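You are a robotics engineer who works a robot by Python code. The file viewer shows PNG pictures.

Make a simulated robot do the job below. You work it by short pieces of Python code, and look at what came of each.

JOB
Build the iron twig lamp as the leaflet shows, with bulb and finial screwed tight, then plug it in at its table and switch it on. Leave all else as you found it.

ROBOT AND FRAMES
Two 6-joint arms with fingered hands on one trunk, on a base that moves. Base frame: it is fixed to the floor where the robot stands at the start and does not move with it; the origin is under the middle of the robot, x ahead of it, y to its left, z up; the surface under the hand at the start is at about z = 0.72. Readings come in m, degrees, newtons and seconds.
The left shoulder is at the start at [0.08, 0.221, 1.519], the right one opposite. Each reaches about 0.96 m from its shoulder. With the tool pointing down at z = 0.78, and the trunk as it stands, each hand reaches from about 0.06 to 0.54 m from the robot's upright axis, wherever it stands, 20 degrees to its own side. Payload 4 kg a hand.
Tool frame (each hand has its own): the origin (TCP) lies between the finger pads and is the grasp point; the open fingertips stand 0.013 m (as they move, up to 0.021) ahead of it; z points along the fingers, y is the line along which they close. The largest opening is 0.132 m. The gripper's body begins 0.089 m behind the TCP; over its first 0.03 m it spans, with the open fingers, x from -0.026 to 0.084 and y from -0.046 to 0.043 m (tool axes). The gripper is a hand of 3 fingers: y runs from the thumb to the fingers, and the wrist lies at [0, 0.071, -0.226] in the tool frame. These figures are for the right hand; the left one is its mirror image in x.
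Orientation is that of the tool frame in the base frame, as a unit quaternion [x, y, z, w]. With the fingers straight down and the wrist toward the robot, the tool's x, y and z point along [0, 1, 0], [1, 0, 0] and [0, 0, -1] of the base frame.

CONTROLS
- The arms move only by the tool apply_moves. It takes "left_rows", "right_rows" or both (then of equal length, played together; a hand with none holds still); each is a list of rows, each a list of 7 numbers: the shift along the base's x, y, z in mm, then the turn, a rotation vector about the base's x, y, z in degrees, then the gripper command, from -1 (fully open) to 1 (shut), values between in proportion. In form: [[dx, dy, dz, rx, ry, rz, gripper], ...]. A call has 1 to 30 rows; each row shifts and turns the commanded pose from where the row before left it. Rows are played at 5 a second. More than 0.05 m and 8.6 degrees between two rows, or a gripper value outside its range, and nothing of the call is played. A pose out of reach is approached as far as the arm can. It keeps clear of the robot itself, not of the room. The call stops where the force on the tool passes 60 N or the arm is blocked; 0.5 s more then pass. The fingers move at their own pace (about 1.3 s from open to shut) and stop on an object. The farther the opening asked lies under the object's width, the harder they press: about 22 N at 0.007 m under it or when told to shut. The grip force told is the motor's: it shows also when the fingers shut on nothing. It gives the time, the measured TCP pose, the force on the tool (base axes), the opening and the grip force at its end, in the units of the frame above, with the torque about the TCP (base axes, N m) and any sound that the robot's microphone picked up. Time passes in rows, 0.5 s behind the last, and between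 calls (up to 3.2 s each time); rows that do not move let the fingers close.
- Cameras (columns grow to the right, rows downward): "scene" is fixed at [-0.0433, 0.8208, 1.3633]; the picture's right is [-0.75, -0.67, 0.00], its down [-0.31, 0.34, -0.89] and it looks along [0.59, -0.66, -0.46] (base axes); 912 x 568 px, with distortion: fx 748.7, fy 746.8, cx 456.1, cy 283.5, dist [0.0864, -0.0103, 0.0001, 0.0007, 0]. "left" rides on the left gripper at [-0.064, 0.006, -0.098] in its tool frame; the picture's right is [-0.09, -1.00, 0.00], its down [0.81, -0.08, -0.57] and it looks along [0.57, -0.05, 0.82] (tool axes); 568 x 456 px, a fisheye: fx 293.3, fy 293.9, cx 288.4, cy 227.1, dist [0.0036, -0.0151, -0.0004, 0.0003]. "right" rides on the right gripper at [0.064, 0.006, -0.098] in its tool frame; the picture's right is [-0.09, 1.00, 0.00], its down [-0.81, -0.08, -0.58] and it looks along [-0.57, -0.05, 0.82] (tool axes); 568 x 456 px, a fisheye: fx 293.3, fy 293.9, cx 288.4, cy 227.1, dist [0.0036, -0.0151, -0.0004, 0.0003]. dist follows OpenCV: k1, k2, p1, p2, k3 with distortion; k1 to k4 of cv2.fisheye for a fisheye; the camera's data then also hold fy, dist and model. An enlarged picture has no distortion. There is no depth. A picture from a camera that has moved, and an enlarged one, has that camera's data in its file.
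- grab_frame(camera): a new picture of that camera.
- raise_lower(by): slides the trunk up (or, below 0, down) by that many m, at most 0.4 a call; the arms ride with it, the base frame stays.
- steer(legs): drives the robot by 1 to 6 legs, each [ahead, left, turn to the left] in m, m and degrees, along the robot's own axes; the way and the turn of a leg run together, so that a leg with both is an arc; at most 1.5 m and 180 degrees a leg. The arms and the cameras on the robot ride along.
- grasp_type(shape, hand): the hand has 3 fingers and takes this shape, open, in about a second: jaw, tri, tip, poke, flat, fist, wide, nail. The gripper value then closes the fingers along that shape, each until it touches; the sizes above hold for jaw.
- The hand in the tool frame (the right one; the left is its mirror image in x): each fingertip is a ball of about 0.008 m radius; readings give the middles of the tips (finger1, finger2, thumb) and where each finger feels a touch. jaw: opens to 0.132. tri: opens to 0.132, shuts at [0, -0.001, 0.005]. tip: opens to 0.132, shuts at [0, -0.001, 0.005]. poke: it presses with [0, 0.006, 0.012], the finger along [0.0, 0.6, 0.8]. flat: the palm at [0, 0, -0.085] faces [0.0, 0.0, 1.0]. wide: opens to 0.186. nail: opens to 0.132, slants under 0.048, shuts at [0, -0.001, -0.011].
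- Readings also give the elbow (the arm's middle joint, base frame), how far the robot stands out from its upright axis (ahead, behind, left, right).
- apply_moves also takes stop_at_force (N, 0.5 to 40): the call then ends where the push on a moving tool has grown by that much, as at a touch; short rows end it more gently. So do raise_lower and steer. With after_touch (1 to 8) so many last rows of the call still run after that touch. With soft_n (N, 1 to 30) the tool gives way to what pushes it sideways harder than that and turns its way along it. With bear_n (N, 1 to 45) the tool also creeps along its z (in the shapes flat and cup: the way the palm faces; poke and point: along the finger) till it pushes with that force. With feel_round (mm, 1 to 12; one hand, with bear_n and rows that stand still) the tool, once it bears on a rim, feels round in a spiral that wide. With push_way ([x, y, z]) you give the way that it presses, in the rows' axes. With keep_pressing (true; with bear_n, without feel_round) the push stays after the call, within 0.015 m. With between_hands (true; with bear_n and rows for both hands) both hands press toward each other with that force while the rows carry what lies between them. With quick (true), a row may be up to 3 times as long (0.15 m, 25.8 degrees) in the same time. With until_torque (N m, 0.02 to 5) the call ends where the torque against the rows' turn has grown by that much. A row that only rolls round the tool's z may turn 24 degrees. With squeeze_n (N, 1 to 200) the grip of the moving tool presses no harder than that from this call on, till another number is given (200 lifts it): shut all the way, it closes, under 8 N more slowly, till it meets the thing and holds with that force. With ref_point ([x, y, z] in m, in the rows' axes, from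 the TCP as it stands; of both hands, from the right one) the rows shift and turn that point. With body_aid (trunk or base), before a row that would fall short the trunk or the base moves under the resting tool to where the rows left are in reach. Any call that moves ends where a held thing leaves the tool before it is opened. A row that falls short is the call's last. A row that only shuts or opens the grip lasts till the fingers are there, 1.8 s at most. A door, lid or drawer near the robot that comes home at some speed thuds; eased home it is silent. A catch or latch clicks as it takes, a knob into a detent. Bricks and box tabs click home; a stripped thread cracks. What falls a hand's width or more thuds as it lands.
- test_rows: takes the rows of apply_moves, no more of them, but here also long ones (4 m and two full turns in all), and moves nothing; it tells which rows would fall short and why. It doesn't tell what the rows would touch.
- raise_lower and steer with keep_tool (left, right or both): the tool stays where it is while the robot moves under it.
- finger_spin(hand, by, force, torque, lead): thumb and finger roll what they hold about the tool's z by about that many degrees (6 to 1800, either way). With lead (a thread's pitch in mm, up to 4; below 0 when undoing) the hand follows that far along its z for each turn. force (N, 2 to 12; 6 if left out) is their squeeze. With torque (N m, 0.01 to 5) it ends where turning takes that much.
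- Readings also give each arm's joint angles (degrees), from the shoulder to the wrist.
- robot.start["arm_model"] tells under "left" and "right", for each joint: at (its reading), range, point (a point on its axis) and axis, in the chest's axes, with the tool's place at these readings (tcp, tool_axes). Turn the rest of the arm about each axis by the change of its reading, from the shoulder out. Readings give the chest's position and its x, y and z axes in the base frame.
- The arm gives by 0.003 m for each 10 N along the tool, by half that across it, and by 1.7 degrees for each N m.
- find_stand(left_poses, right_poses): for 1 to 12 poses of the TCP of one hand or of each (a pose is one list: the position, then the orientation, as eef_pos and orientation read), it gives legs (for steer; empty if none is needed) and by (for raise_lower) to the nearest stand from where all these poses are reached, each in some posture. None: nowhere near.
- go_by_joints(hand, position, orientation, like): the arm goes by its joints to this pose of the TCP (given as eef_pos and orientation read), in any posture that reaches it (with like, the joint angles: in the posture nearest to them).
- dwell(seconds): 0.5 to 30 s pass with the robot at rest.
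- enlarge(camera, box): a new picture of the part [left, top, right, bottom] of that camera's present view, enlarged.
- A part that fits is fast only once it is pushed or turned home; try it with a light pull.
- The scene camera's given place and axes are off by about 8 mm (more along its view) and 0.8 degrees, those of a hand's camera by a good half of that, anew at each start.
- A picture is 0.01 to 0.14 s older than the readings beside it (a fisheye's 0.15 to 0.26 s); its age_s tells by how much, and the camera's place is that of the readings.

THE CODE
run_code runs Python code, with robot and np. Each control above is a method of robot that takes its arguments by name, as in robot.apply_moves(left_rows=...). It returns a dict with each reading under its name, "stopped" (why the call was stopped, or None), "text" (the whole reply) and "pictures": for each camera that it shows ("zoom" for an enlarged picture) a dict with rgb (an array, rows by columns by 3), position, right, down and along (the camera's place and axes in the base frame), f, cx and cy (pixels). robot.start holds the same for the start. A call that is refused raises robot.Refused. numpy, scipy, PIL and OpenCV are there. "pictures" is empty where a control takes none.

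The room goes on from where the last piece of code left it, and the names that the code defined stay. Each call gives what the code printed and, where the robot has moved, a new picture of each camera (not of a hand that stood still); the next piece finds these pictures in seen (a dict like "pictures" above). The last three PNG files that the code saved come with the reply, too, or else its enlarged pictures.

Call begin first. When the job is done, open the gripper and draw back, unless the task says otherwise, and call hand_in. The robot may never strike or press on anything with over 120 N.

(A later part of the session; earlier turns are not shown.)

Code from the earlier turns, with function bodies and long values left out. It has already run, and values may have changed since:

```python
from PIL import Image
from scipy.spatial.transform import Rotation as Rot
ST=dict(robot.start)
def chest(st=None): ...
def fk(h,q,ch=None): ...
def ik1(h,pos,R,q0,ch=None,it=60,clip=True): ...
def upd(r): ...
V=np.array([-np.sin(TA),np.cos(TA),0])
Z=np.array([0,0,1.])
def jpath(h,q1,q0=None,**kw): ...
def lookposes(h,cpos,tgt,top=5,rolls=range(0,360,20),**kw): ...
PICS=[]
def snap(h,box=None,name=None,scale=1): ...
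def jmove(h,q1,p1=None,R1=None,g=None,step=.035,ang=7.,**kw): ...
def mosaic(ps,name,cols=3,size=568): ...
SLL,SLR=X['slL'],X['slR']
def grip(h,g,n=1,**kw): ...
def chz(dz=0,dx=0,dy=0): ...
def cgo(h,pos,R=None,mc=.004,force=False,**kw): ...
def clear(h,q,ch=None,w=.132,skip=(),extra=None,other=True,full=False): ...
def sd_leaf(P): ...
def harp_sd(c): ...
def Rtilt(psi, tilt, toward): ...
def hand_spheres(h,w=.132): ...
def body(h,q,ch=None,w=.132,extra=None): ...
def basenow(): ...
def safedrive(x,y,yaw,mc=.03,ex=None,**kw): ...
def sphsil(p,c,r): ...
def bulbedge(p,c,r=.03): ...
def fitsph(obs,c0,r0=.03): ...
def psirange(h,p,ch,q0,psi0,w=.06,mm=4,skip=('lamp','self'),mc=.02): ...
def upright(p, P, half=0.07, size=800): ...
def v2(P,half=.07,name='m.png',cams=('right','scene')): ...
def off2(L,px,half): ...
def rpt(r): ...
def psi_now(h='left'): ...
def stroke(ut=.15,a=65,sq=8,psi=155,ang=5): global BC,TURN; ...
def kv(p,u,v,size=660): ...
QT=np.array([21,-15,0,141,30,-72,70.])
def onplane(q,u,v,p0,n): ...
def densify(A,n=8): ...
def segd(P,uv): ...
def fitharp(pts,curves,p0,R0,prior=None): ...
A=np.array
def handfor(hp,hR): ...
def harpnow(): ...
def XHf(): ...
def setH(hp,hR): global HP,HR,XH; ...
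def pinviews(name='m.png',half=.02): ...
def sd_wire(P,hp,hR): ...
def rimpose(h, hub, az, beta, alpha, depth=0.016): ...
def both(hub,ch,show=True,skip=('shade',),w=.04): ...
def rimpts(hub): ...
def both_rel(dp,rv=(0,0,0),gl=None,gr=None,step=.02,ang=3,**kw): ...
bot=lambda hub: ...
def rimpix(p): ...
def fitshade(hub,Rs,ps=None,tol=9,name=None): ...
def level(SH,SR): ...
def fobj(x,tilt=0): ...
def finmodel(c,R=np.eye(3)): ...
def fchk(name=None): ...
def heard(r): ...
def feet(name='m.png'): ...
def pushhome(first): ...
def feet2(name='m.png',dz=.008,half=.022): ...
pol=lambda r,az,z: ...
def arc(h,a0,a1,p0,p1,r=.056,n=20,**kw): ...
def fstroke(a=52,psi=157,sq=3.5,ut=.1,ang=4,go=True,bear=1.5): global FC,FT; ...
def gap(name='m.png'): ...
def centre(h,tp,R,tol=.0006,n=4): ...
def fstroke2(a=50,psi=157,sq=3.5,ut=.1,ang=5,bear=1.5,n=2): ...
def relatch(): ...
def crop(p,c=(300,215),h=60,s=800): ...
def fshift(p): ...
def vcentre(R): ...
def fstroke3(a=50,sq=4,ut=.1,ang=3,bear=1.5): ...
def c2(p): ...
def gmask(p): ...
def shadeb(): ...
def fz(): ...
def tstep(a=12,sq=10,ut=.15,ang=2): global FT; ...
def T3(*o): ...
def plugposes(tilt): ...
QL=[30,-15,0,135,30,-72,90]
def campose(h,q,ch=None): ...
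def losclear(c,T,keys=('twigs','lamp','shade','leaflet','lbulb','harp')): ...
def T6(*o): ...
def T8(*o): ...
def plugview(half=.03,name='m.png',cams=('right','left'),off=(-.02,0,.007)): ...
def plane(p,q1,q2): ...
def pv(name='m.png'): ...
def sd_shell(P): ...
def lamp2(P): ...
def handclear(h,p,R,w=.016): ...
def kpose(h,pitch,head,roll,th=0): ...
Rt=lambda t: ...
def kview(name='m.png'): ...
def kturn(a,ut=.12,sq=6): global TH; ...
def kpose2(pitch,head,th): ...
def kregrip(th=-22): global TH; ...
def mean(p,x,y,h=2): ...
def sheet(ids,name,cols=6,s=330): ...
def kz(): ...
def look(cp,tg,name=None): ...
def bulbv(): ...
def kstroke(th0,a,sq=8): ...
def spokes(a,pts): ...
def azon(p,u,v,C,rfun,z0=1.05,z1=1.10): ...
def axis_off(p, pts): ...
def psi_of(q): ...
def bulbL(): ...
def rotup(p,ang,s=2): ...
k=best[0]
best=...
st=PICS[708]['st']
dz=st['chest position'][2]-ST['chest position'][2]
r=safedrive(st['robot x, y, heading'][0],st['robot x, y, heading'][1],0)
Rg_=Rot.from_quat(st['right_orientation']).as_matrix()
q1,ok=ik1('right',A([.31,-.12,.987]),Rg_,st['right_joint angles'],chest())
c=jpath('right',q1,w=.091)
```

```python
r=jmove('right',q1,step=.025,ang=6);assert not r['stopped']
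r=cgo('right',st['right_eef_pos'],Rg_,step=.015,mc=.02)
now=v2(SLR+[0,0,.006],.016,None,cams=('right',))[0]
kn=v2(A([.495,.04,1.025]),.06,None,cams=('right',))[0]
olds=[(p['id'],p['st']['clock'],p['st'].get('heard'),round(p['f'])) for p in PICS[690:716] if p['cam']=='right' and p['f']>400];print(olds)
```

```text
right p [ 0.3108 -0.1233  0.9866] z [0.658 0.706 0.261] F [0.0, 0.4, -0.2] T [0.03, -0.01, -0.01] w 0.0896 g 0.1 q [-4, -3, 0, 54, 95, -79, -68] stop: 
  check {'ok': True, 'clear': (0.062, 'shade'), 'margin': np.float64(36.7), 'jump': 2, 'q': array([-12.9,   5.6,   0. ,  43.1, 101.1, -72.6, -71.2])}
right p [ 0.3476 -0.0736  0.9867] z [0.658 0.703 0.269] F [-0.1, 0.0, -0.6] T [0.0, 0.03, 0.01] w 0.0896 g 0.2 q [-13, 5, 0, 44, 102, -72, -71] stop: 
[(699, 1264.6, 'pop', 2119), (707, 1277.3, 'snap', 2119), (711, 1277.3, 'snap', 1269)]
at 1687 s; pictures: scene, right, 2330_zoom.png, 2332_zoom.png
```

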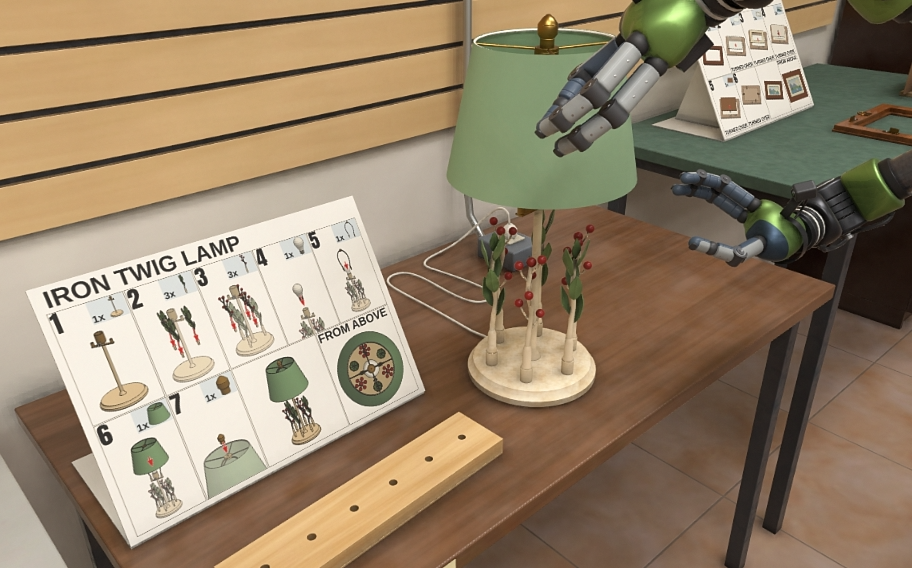

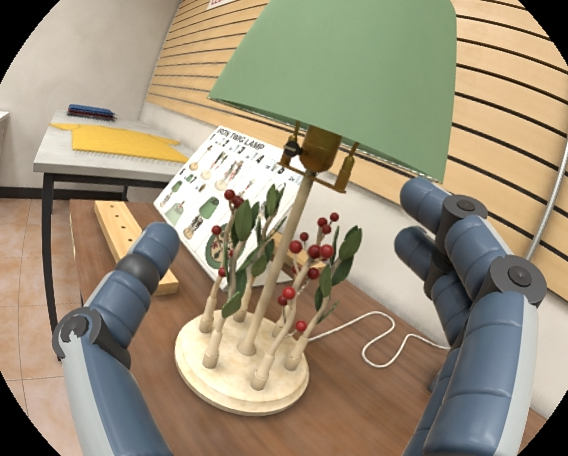

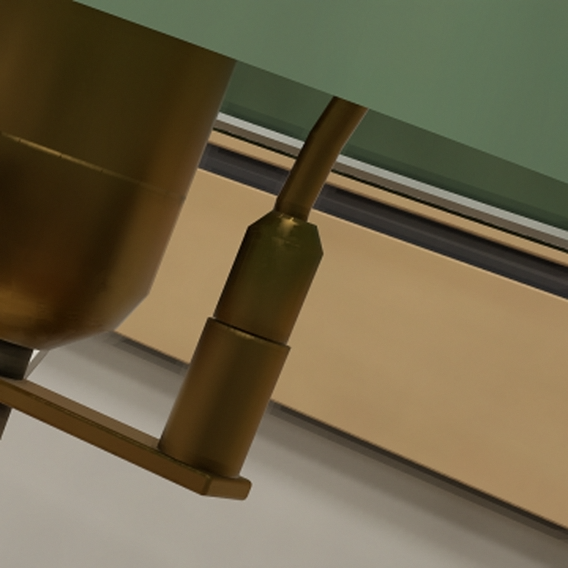

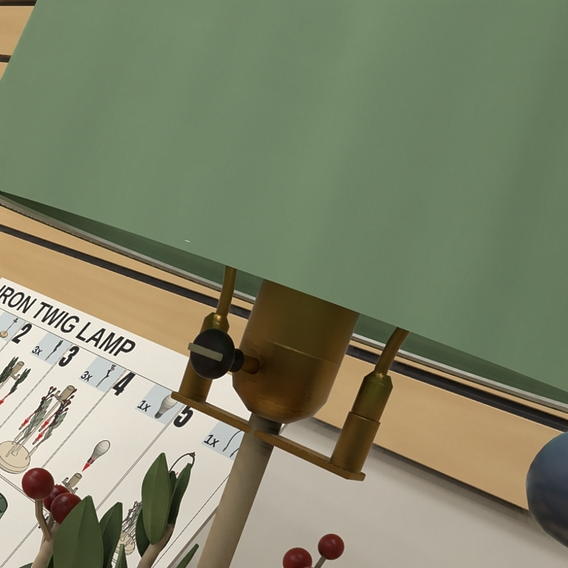

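```python
U=[upright(PICS[i],SLR+[0,0,.006],.016) for i in (699,707)]
mosaic(U+[now,kn],'m.png',2,700)
```

```text
at 1687 s; pictures: m.png
```

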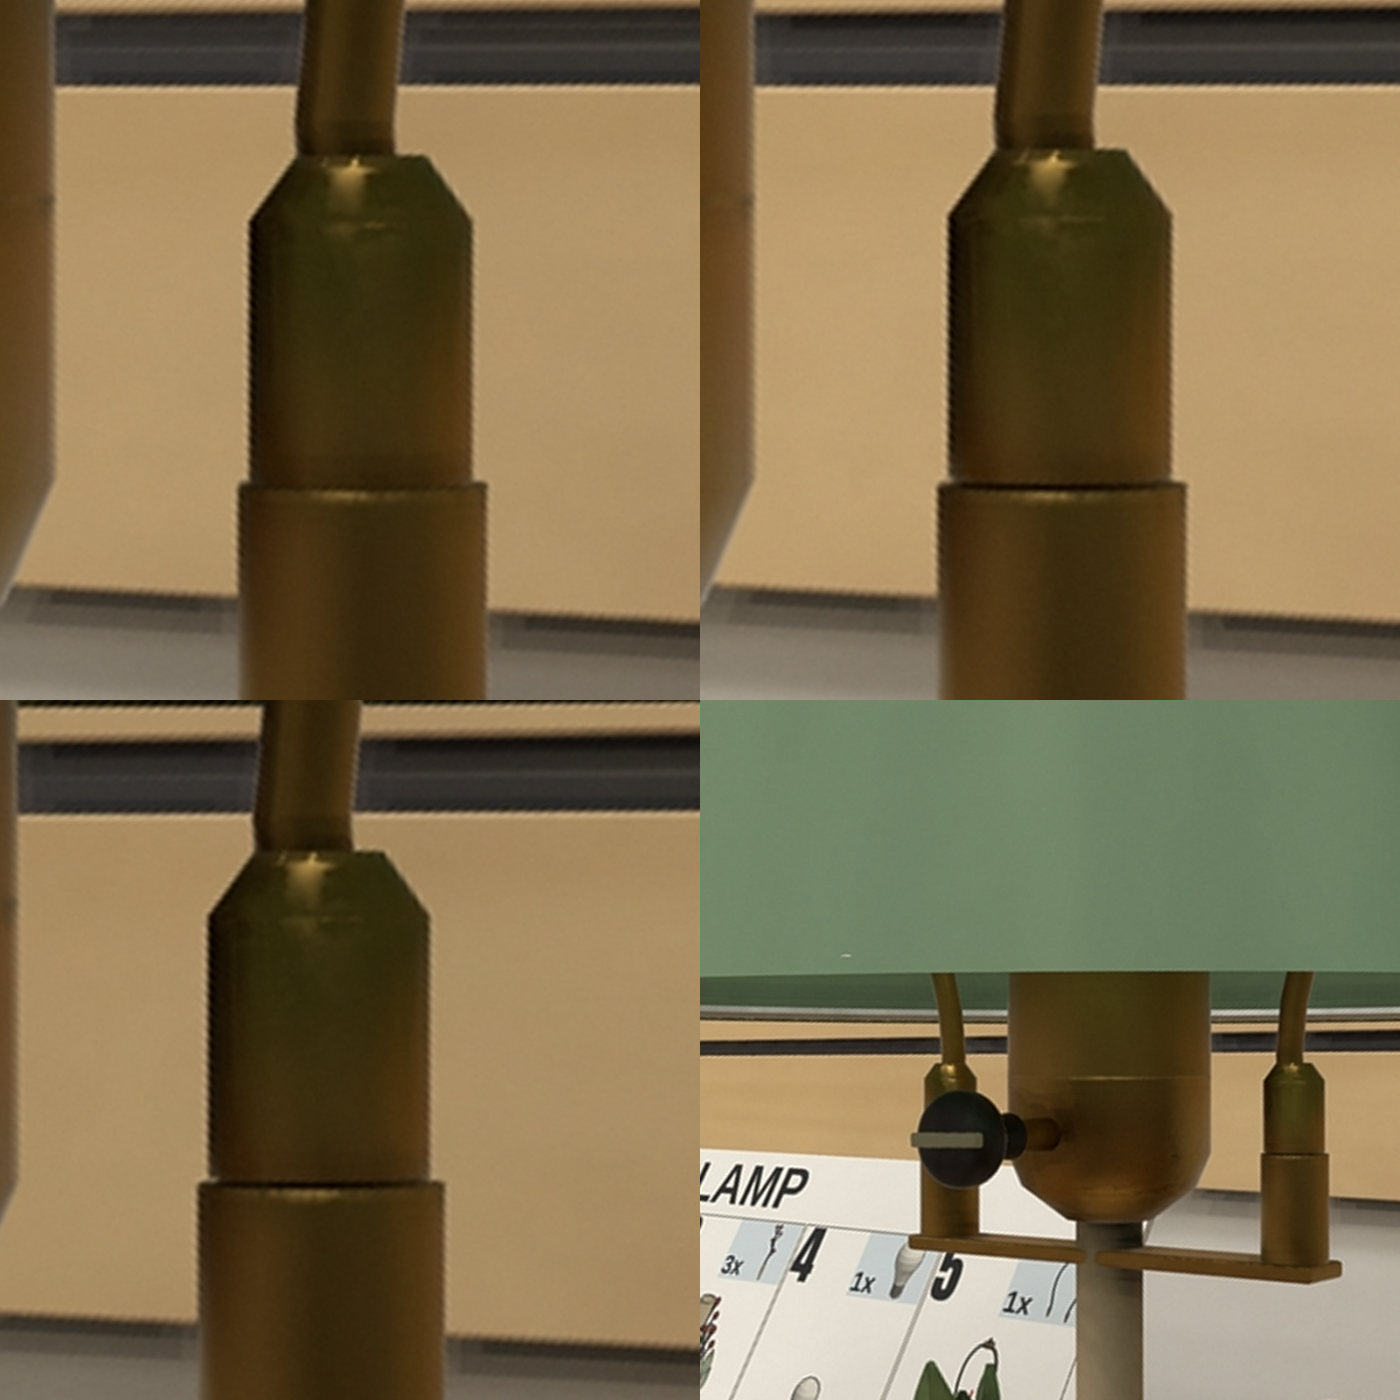

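```python
r=cgo('right',[.31,-.12,.987],None,step=.02,mc=.02)
c=jpath('right',QT,w=.091);print(c);assert c[0]>.05
r=jmove('right',QT,step=.025,ang=6)
for h in('left','right'):
    print(h,clear(h,ST[h+'_joint angles'],w=.132))
    r=grip(h,-1,2,squeeze_n=200);print(heard(r))
r=upd(robot.dwell(seconds=3));print(r['text'])
s=snap('scene')
Image.fromarray(np.vstack([robot.start['pictures']['scene']['rgb'],s['rgb']])).save('m.png')
```

```text
Traceback (most recent call last):
  File "code6", line 64, in cpath
    best=min(best,clear(h,q,**kw));mm=min(mm,margin(h,q))
                  ~~~~~^^^^^^^^^^
  File "code91", line 22, in clear
    o[k]=float((f(P)-r).min()) if k!='self' else float((sd_robot(P[:-18],ch)-r[:-18]).min())
                ~^^^
  File "code6", line 18, in <lambda>
    ENV={'table':lambda P:sd_box(tf(P),[.32,-.55,.66],[.94,.68,.72]),
                                 ~~^^^
  File "code6", line 3, in tf
    def tf(P): P=np.atleast_2d(P);return np.stack([P@U,P@V,P[:,2]],1)
                                                   ~^~
ValueError: matmul: Input operand 1 has a mismatch in its core dimension 0, with gufunc signature (n?,k),(k,m?)->(n?,m?) (size 2 is different from 3)
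at 1687 s; pictures: none, as the robot has not moved
```

```python
U=np.cross(V,Z);print(U,V,clear('right',ST['right_joint angles'],w=.09))
r=cgo('right',[.31,-.12,.987],None,step=.02,mc=.02)
c=jpath('right',QT,w=.091);print(c);assert c[0]>.05
r=jmove('right',QT,step=.025,ang=6)
for h in('left','right'):
    c=clear(h,ST[h+'_joint angles'],w=.132);print(h,c);assert c[0]>.05
    r=grip(h,-1,2,squeeze_n=200);print(heard(r))
r=upd(robot.dwell(seconds=3));print(r['text'])
s=snap('scene')
Image.fromarray(np.vstack([robot.start['pictures']['scene']['rgb'],s['rgb']])).save('m.png')
```

```text
[ 0.9954 -0.0958  0.    ] [0.0958 0.9954 0.    ] (0.066, 'shade')
  check {'ok': True, 'clear': (0.069, 'shade'), 'margin': np.float64(36.4), 'jump': 1, 'q': array([ -4.6,  -2.5,   0. ,  52.5,  95.4, -78.6, -69.1])}
right p [ 0.3086 -0.1185  0.986 ] z [0.657 0.705 0.266] F [-0.7, -0.2, -0.7] T [0.0, -0.02, 0.02] w 0.0896 g 0.1 q [-5, -3, 0, 54, 96, -78, -69] stop: 
(0.1, 'shade')
right p [ 0.3675 -0.4844  1.2621] z [ 0.756 -0.484 -0.44 ] F [0.1, 0.1, 1.1] T [-0.04, 0.01, 0.02] w 0.0896 g 0.0 q [22, -16, 0, 142, 31, -72, 69] stop: 
left (0.134, 'shade')
[]
right (0.245, 'arm')
[]
clock: 1701.3
left_eef_pos: [0.3211, 0.2834, 1.1869]
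left_orientation: [-0.346, 0.857, 0.154, 0.35]
left_contact_force: [-0.3, -0.4, 0.5]
left_mean force: [-0.03, 0.0, 0.05]
left_torque: [-0.02, 0.01, 0.02]
left_width: 0.1315
left_grasp_force: 0.1
left_shape: tip
left_fingertips: [[-0.0123, 0.0748, 0.0046], [0.0119, 0.0744, 0.0045], [-0.0002, -0.0748, 0.0044]]
left_joint angles: [30.9, -15.6, 0.0, 135.9, 30.9, -72.5, 89.7]
left_elbow: [-0.1096, 0.0561, 1.2094]
right_eef_pos: [0.3677, -0.4842, 1.262]
right_orientation: [0.838, -0.137, 0.486, 0.21]
right_contact_force: [0.2, -0.3, -0.1]
right_mean force: [-0.1, 0.03, 0.03]
right_torque: [-0.02, 0.01, 0.03]
right_width: 0.1312
right_grasp_force: 0.0
right_shape: tip
right_fingertips: [[0.0122, 0.0747, 0.0056], [-0.0122, 0.0738, 0.0045], [0.0002, -0.0757, 0.0039]]
right_joint angles: [21.6, -15.6, 0.0, 141.5, 31.0, -71.8, 69.1]
right_elbow: [-0.1137, -0.3253, 1.2094]
trunk travel left (down, up): [-0.832, 0.008]
robot x, y, heading: [-0.1298, -0.1315, 0.3]
stands out: [0.551, 0.29, 0.488, 0.434]
chest position: [-0.1328, -0.1308, 1.5794]
chest axes: [[1.0, 0.0031, -0.001], [-0.0031, 1.0, 0.0], [0.001, 0.0001, 1.0]]
at 1701 s; pictures: scene, right, left, m.png
```

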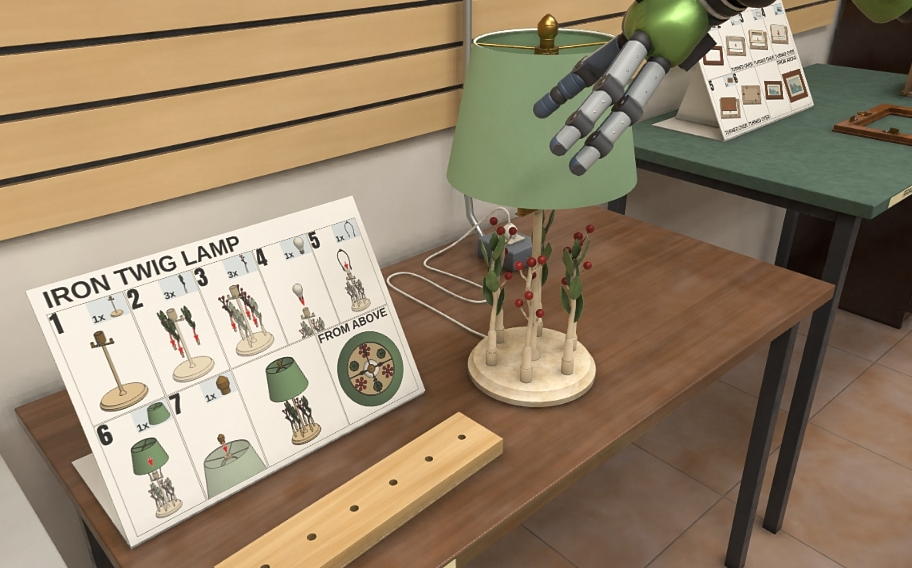

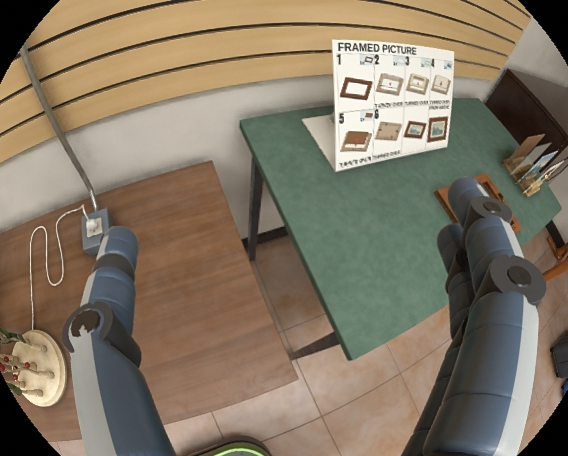

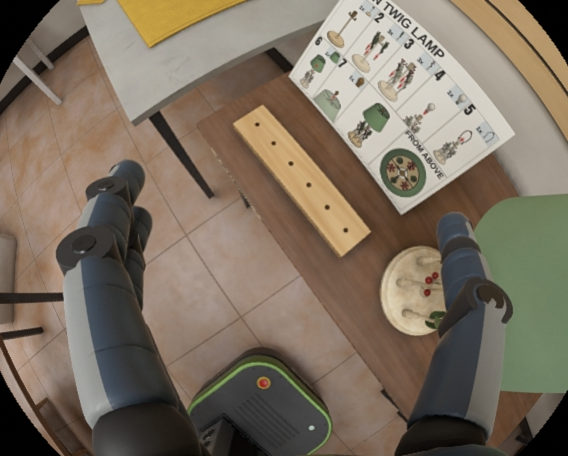

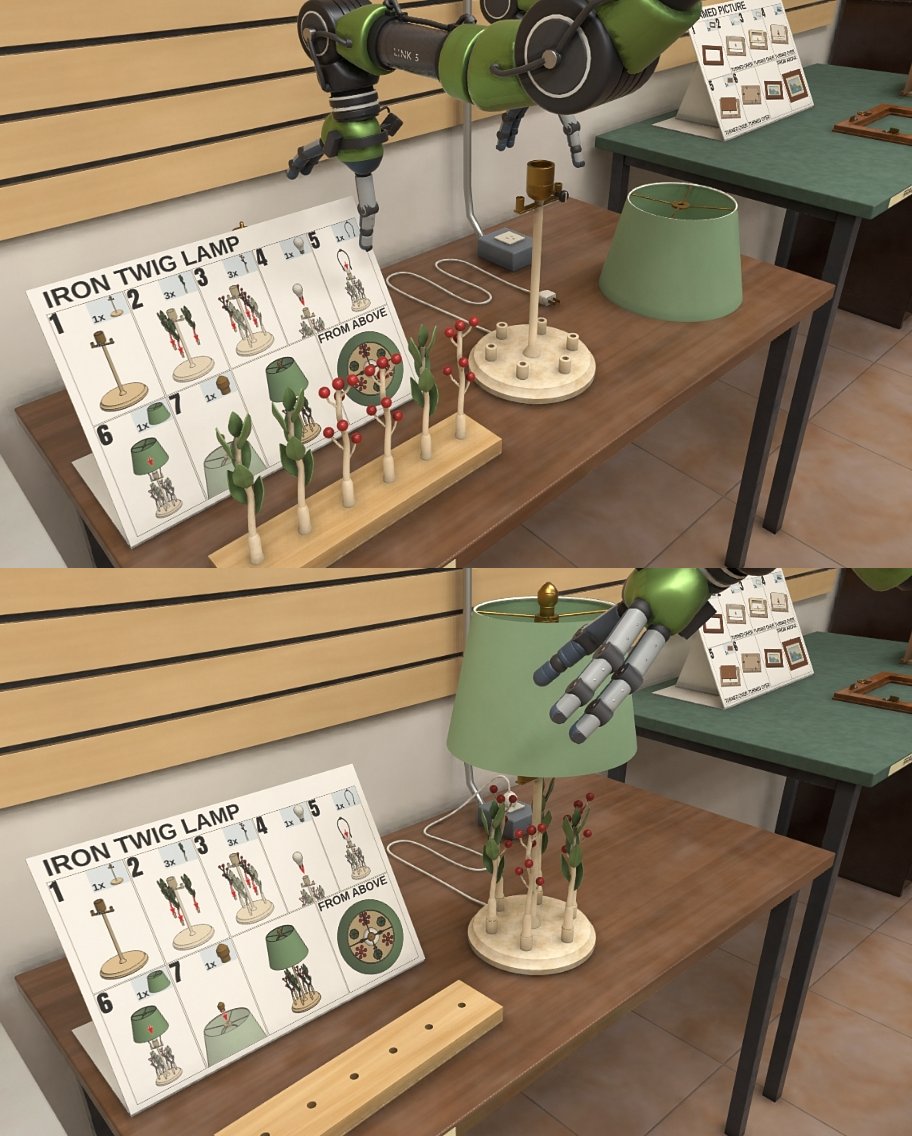

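```python
q=[50,-15,0,135,30,-72,90];c=jpath('left',q,w=.132);print(c,fk('left',q)[0],clear('left',q,w=.132));assert c[0]>.08
r=jmove('left',q,step=.02,ang=5)
r=upd(robot.dwell(seconds=5));print(heard(r),ST['left_width'],ST['right_width'])
z=snap('scene',[400,0,700,420],name='z.png')
```

```text
(0.141, 'shade') [0.2337 0.4009 1.1855] (0.232, 'arm')
left p [0.2338 0.4012 1.1836] z [ 0.288  0.647 -0.706] F [-0.1, 0.1, 0.0] T [-0.03, 0.0, -0.02] w 0.1315 g 0.1 q [51, -16, 0, 135, 31, -72, 89] stop: 
[] 0.1315 0.1312
at 1709 s; pictures: scene, left, z.png
```

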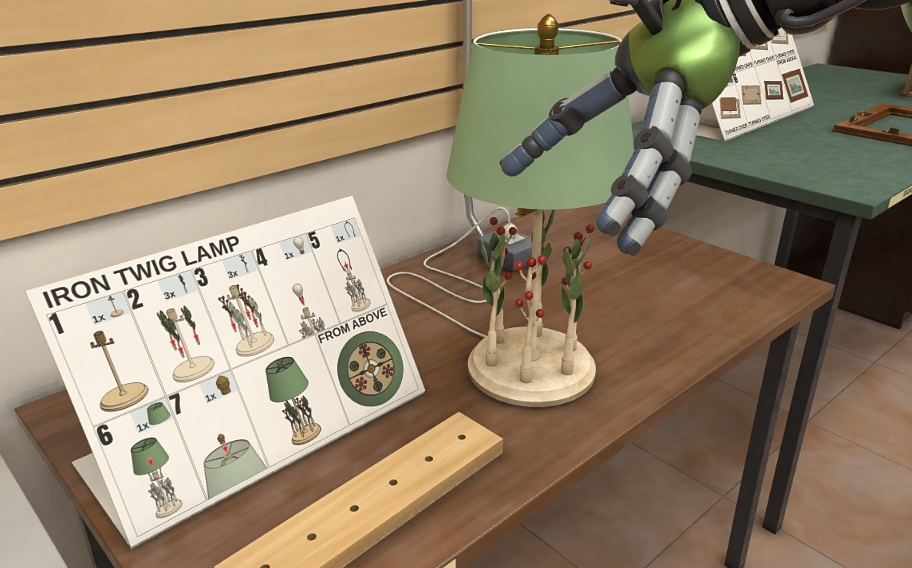

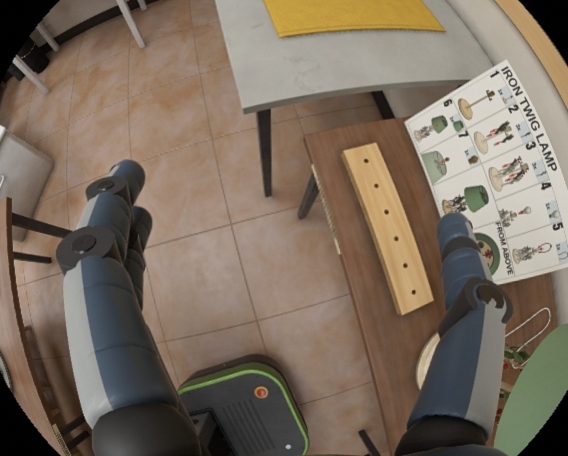

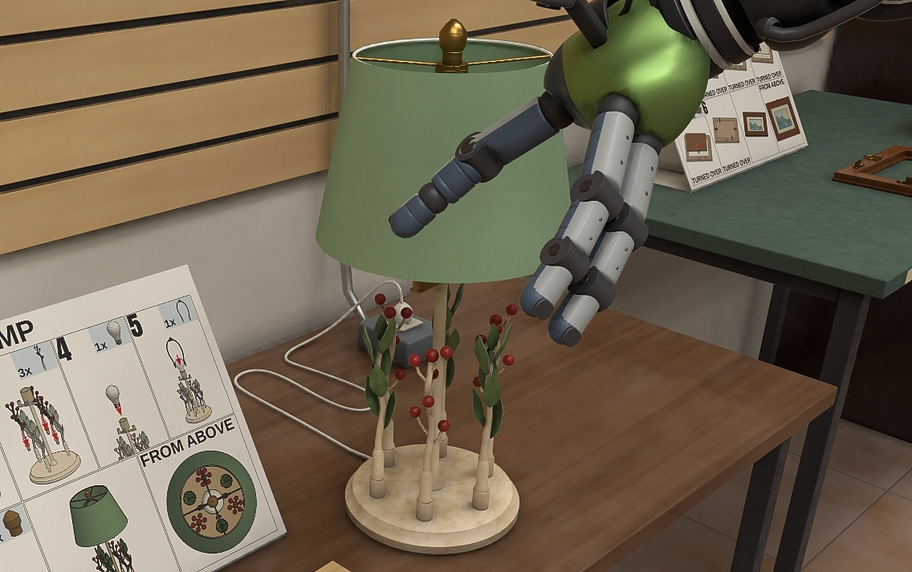

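Request:
hand_in()

```text
Handed in.
```

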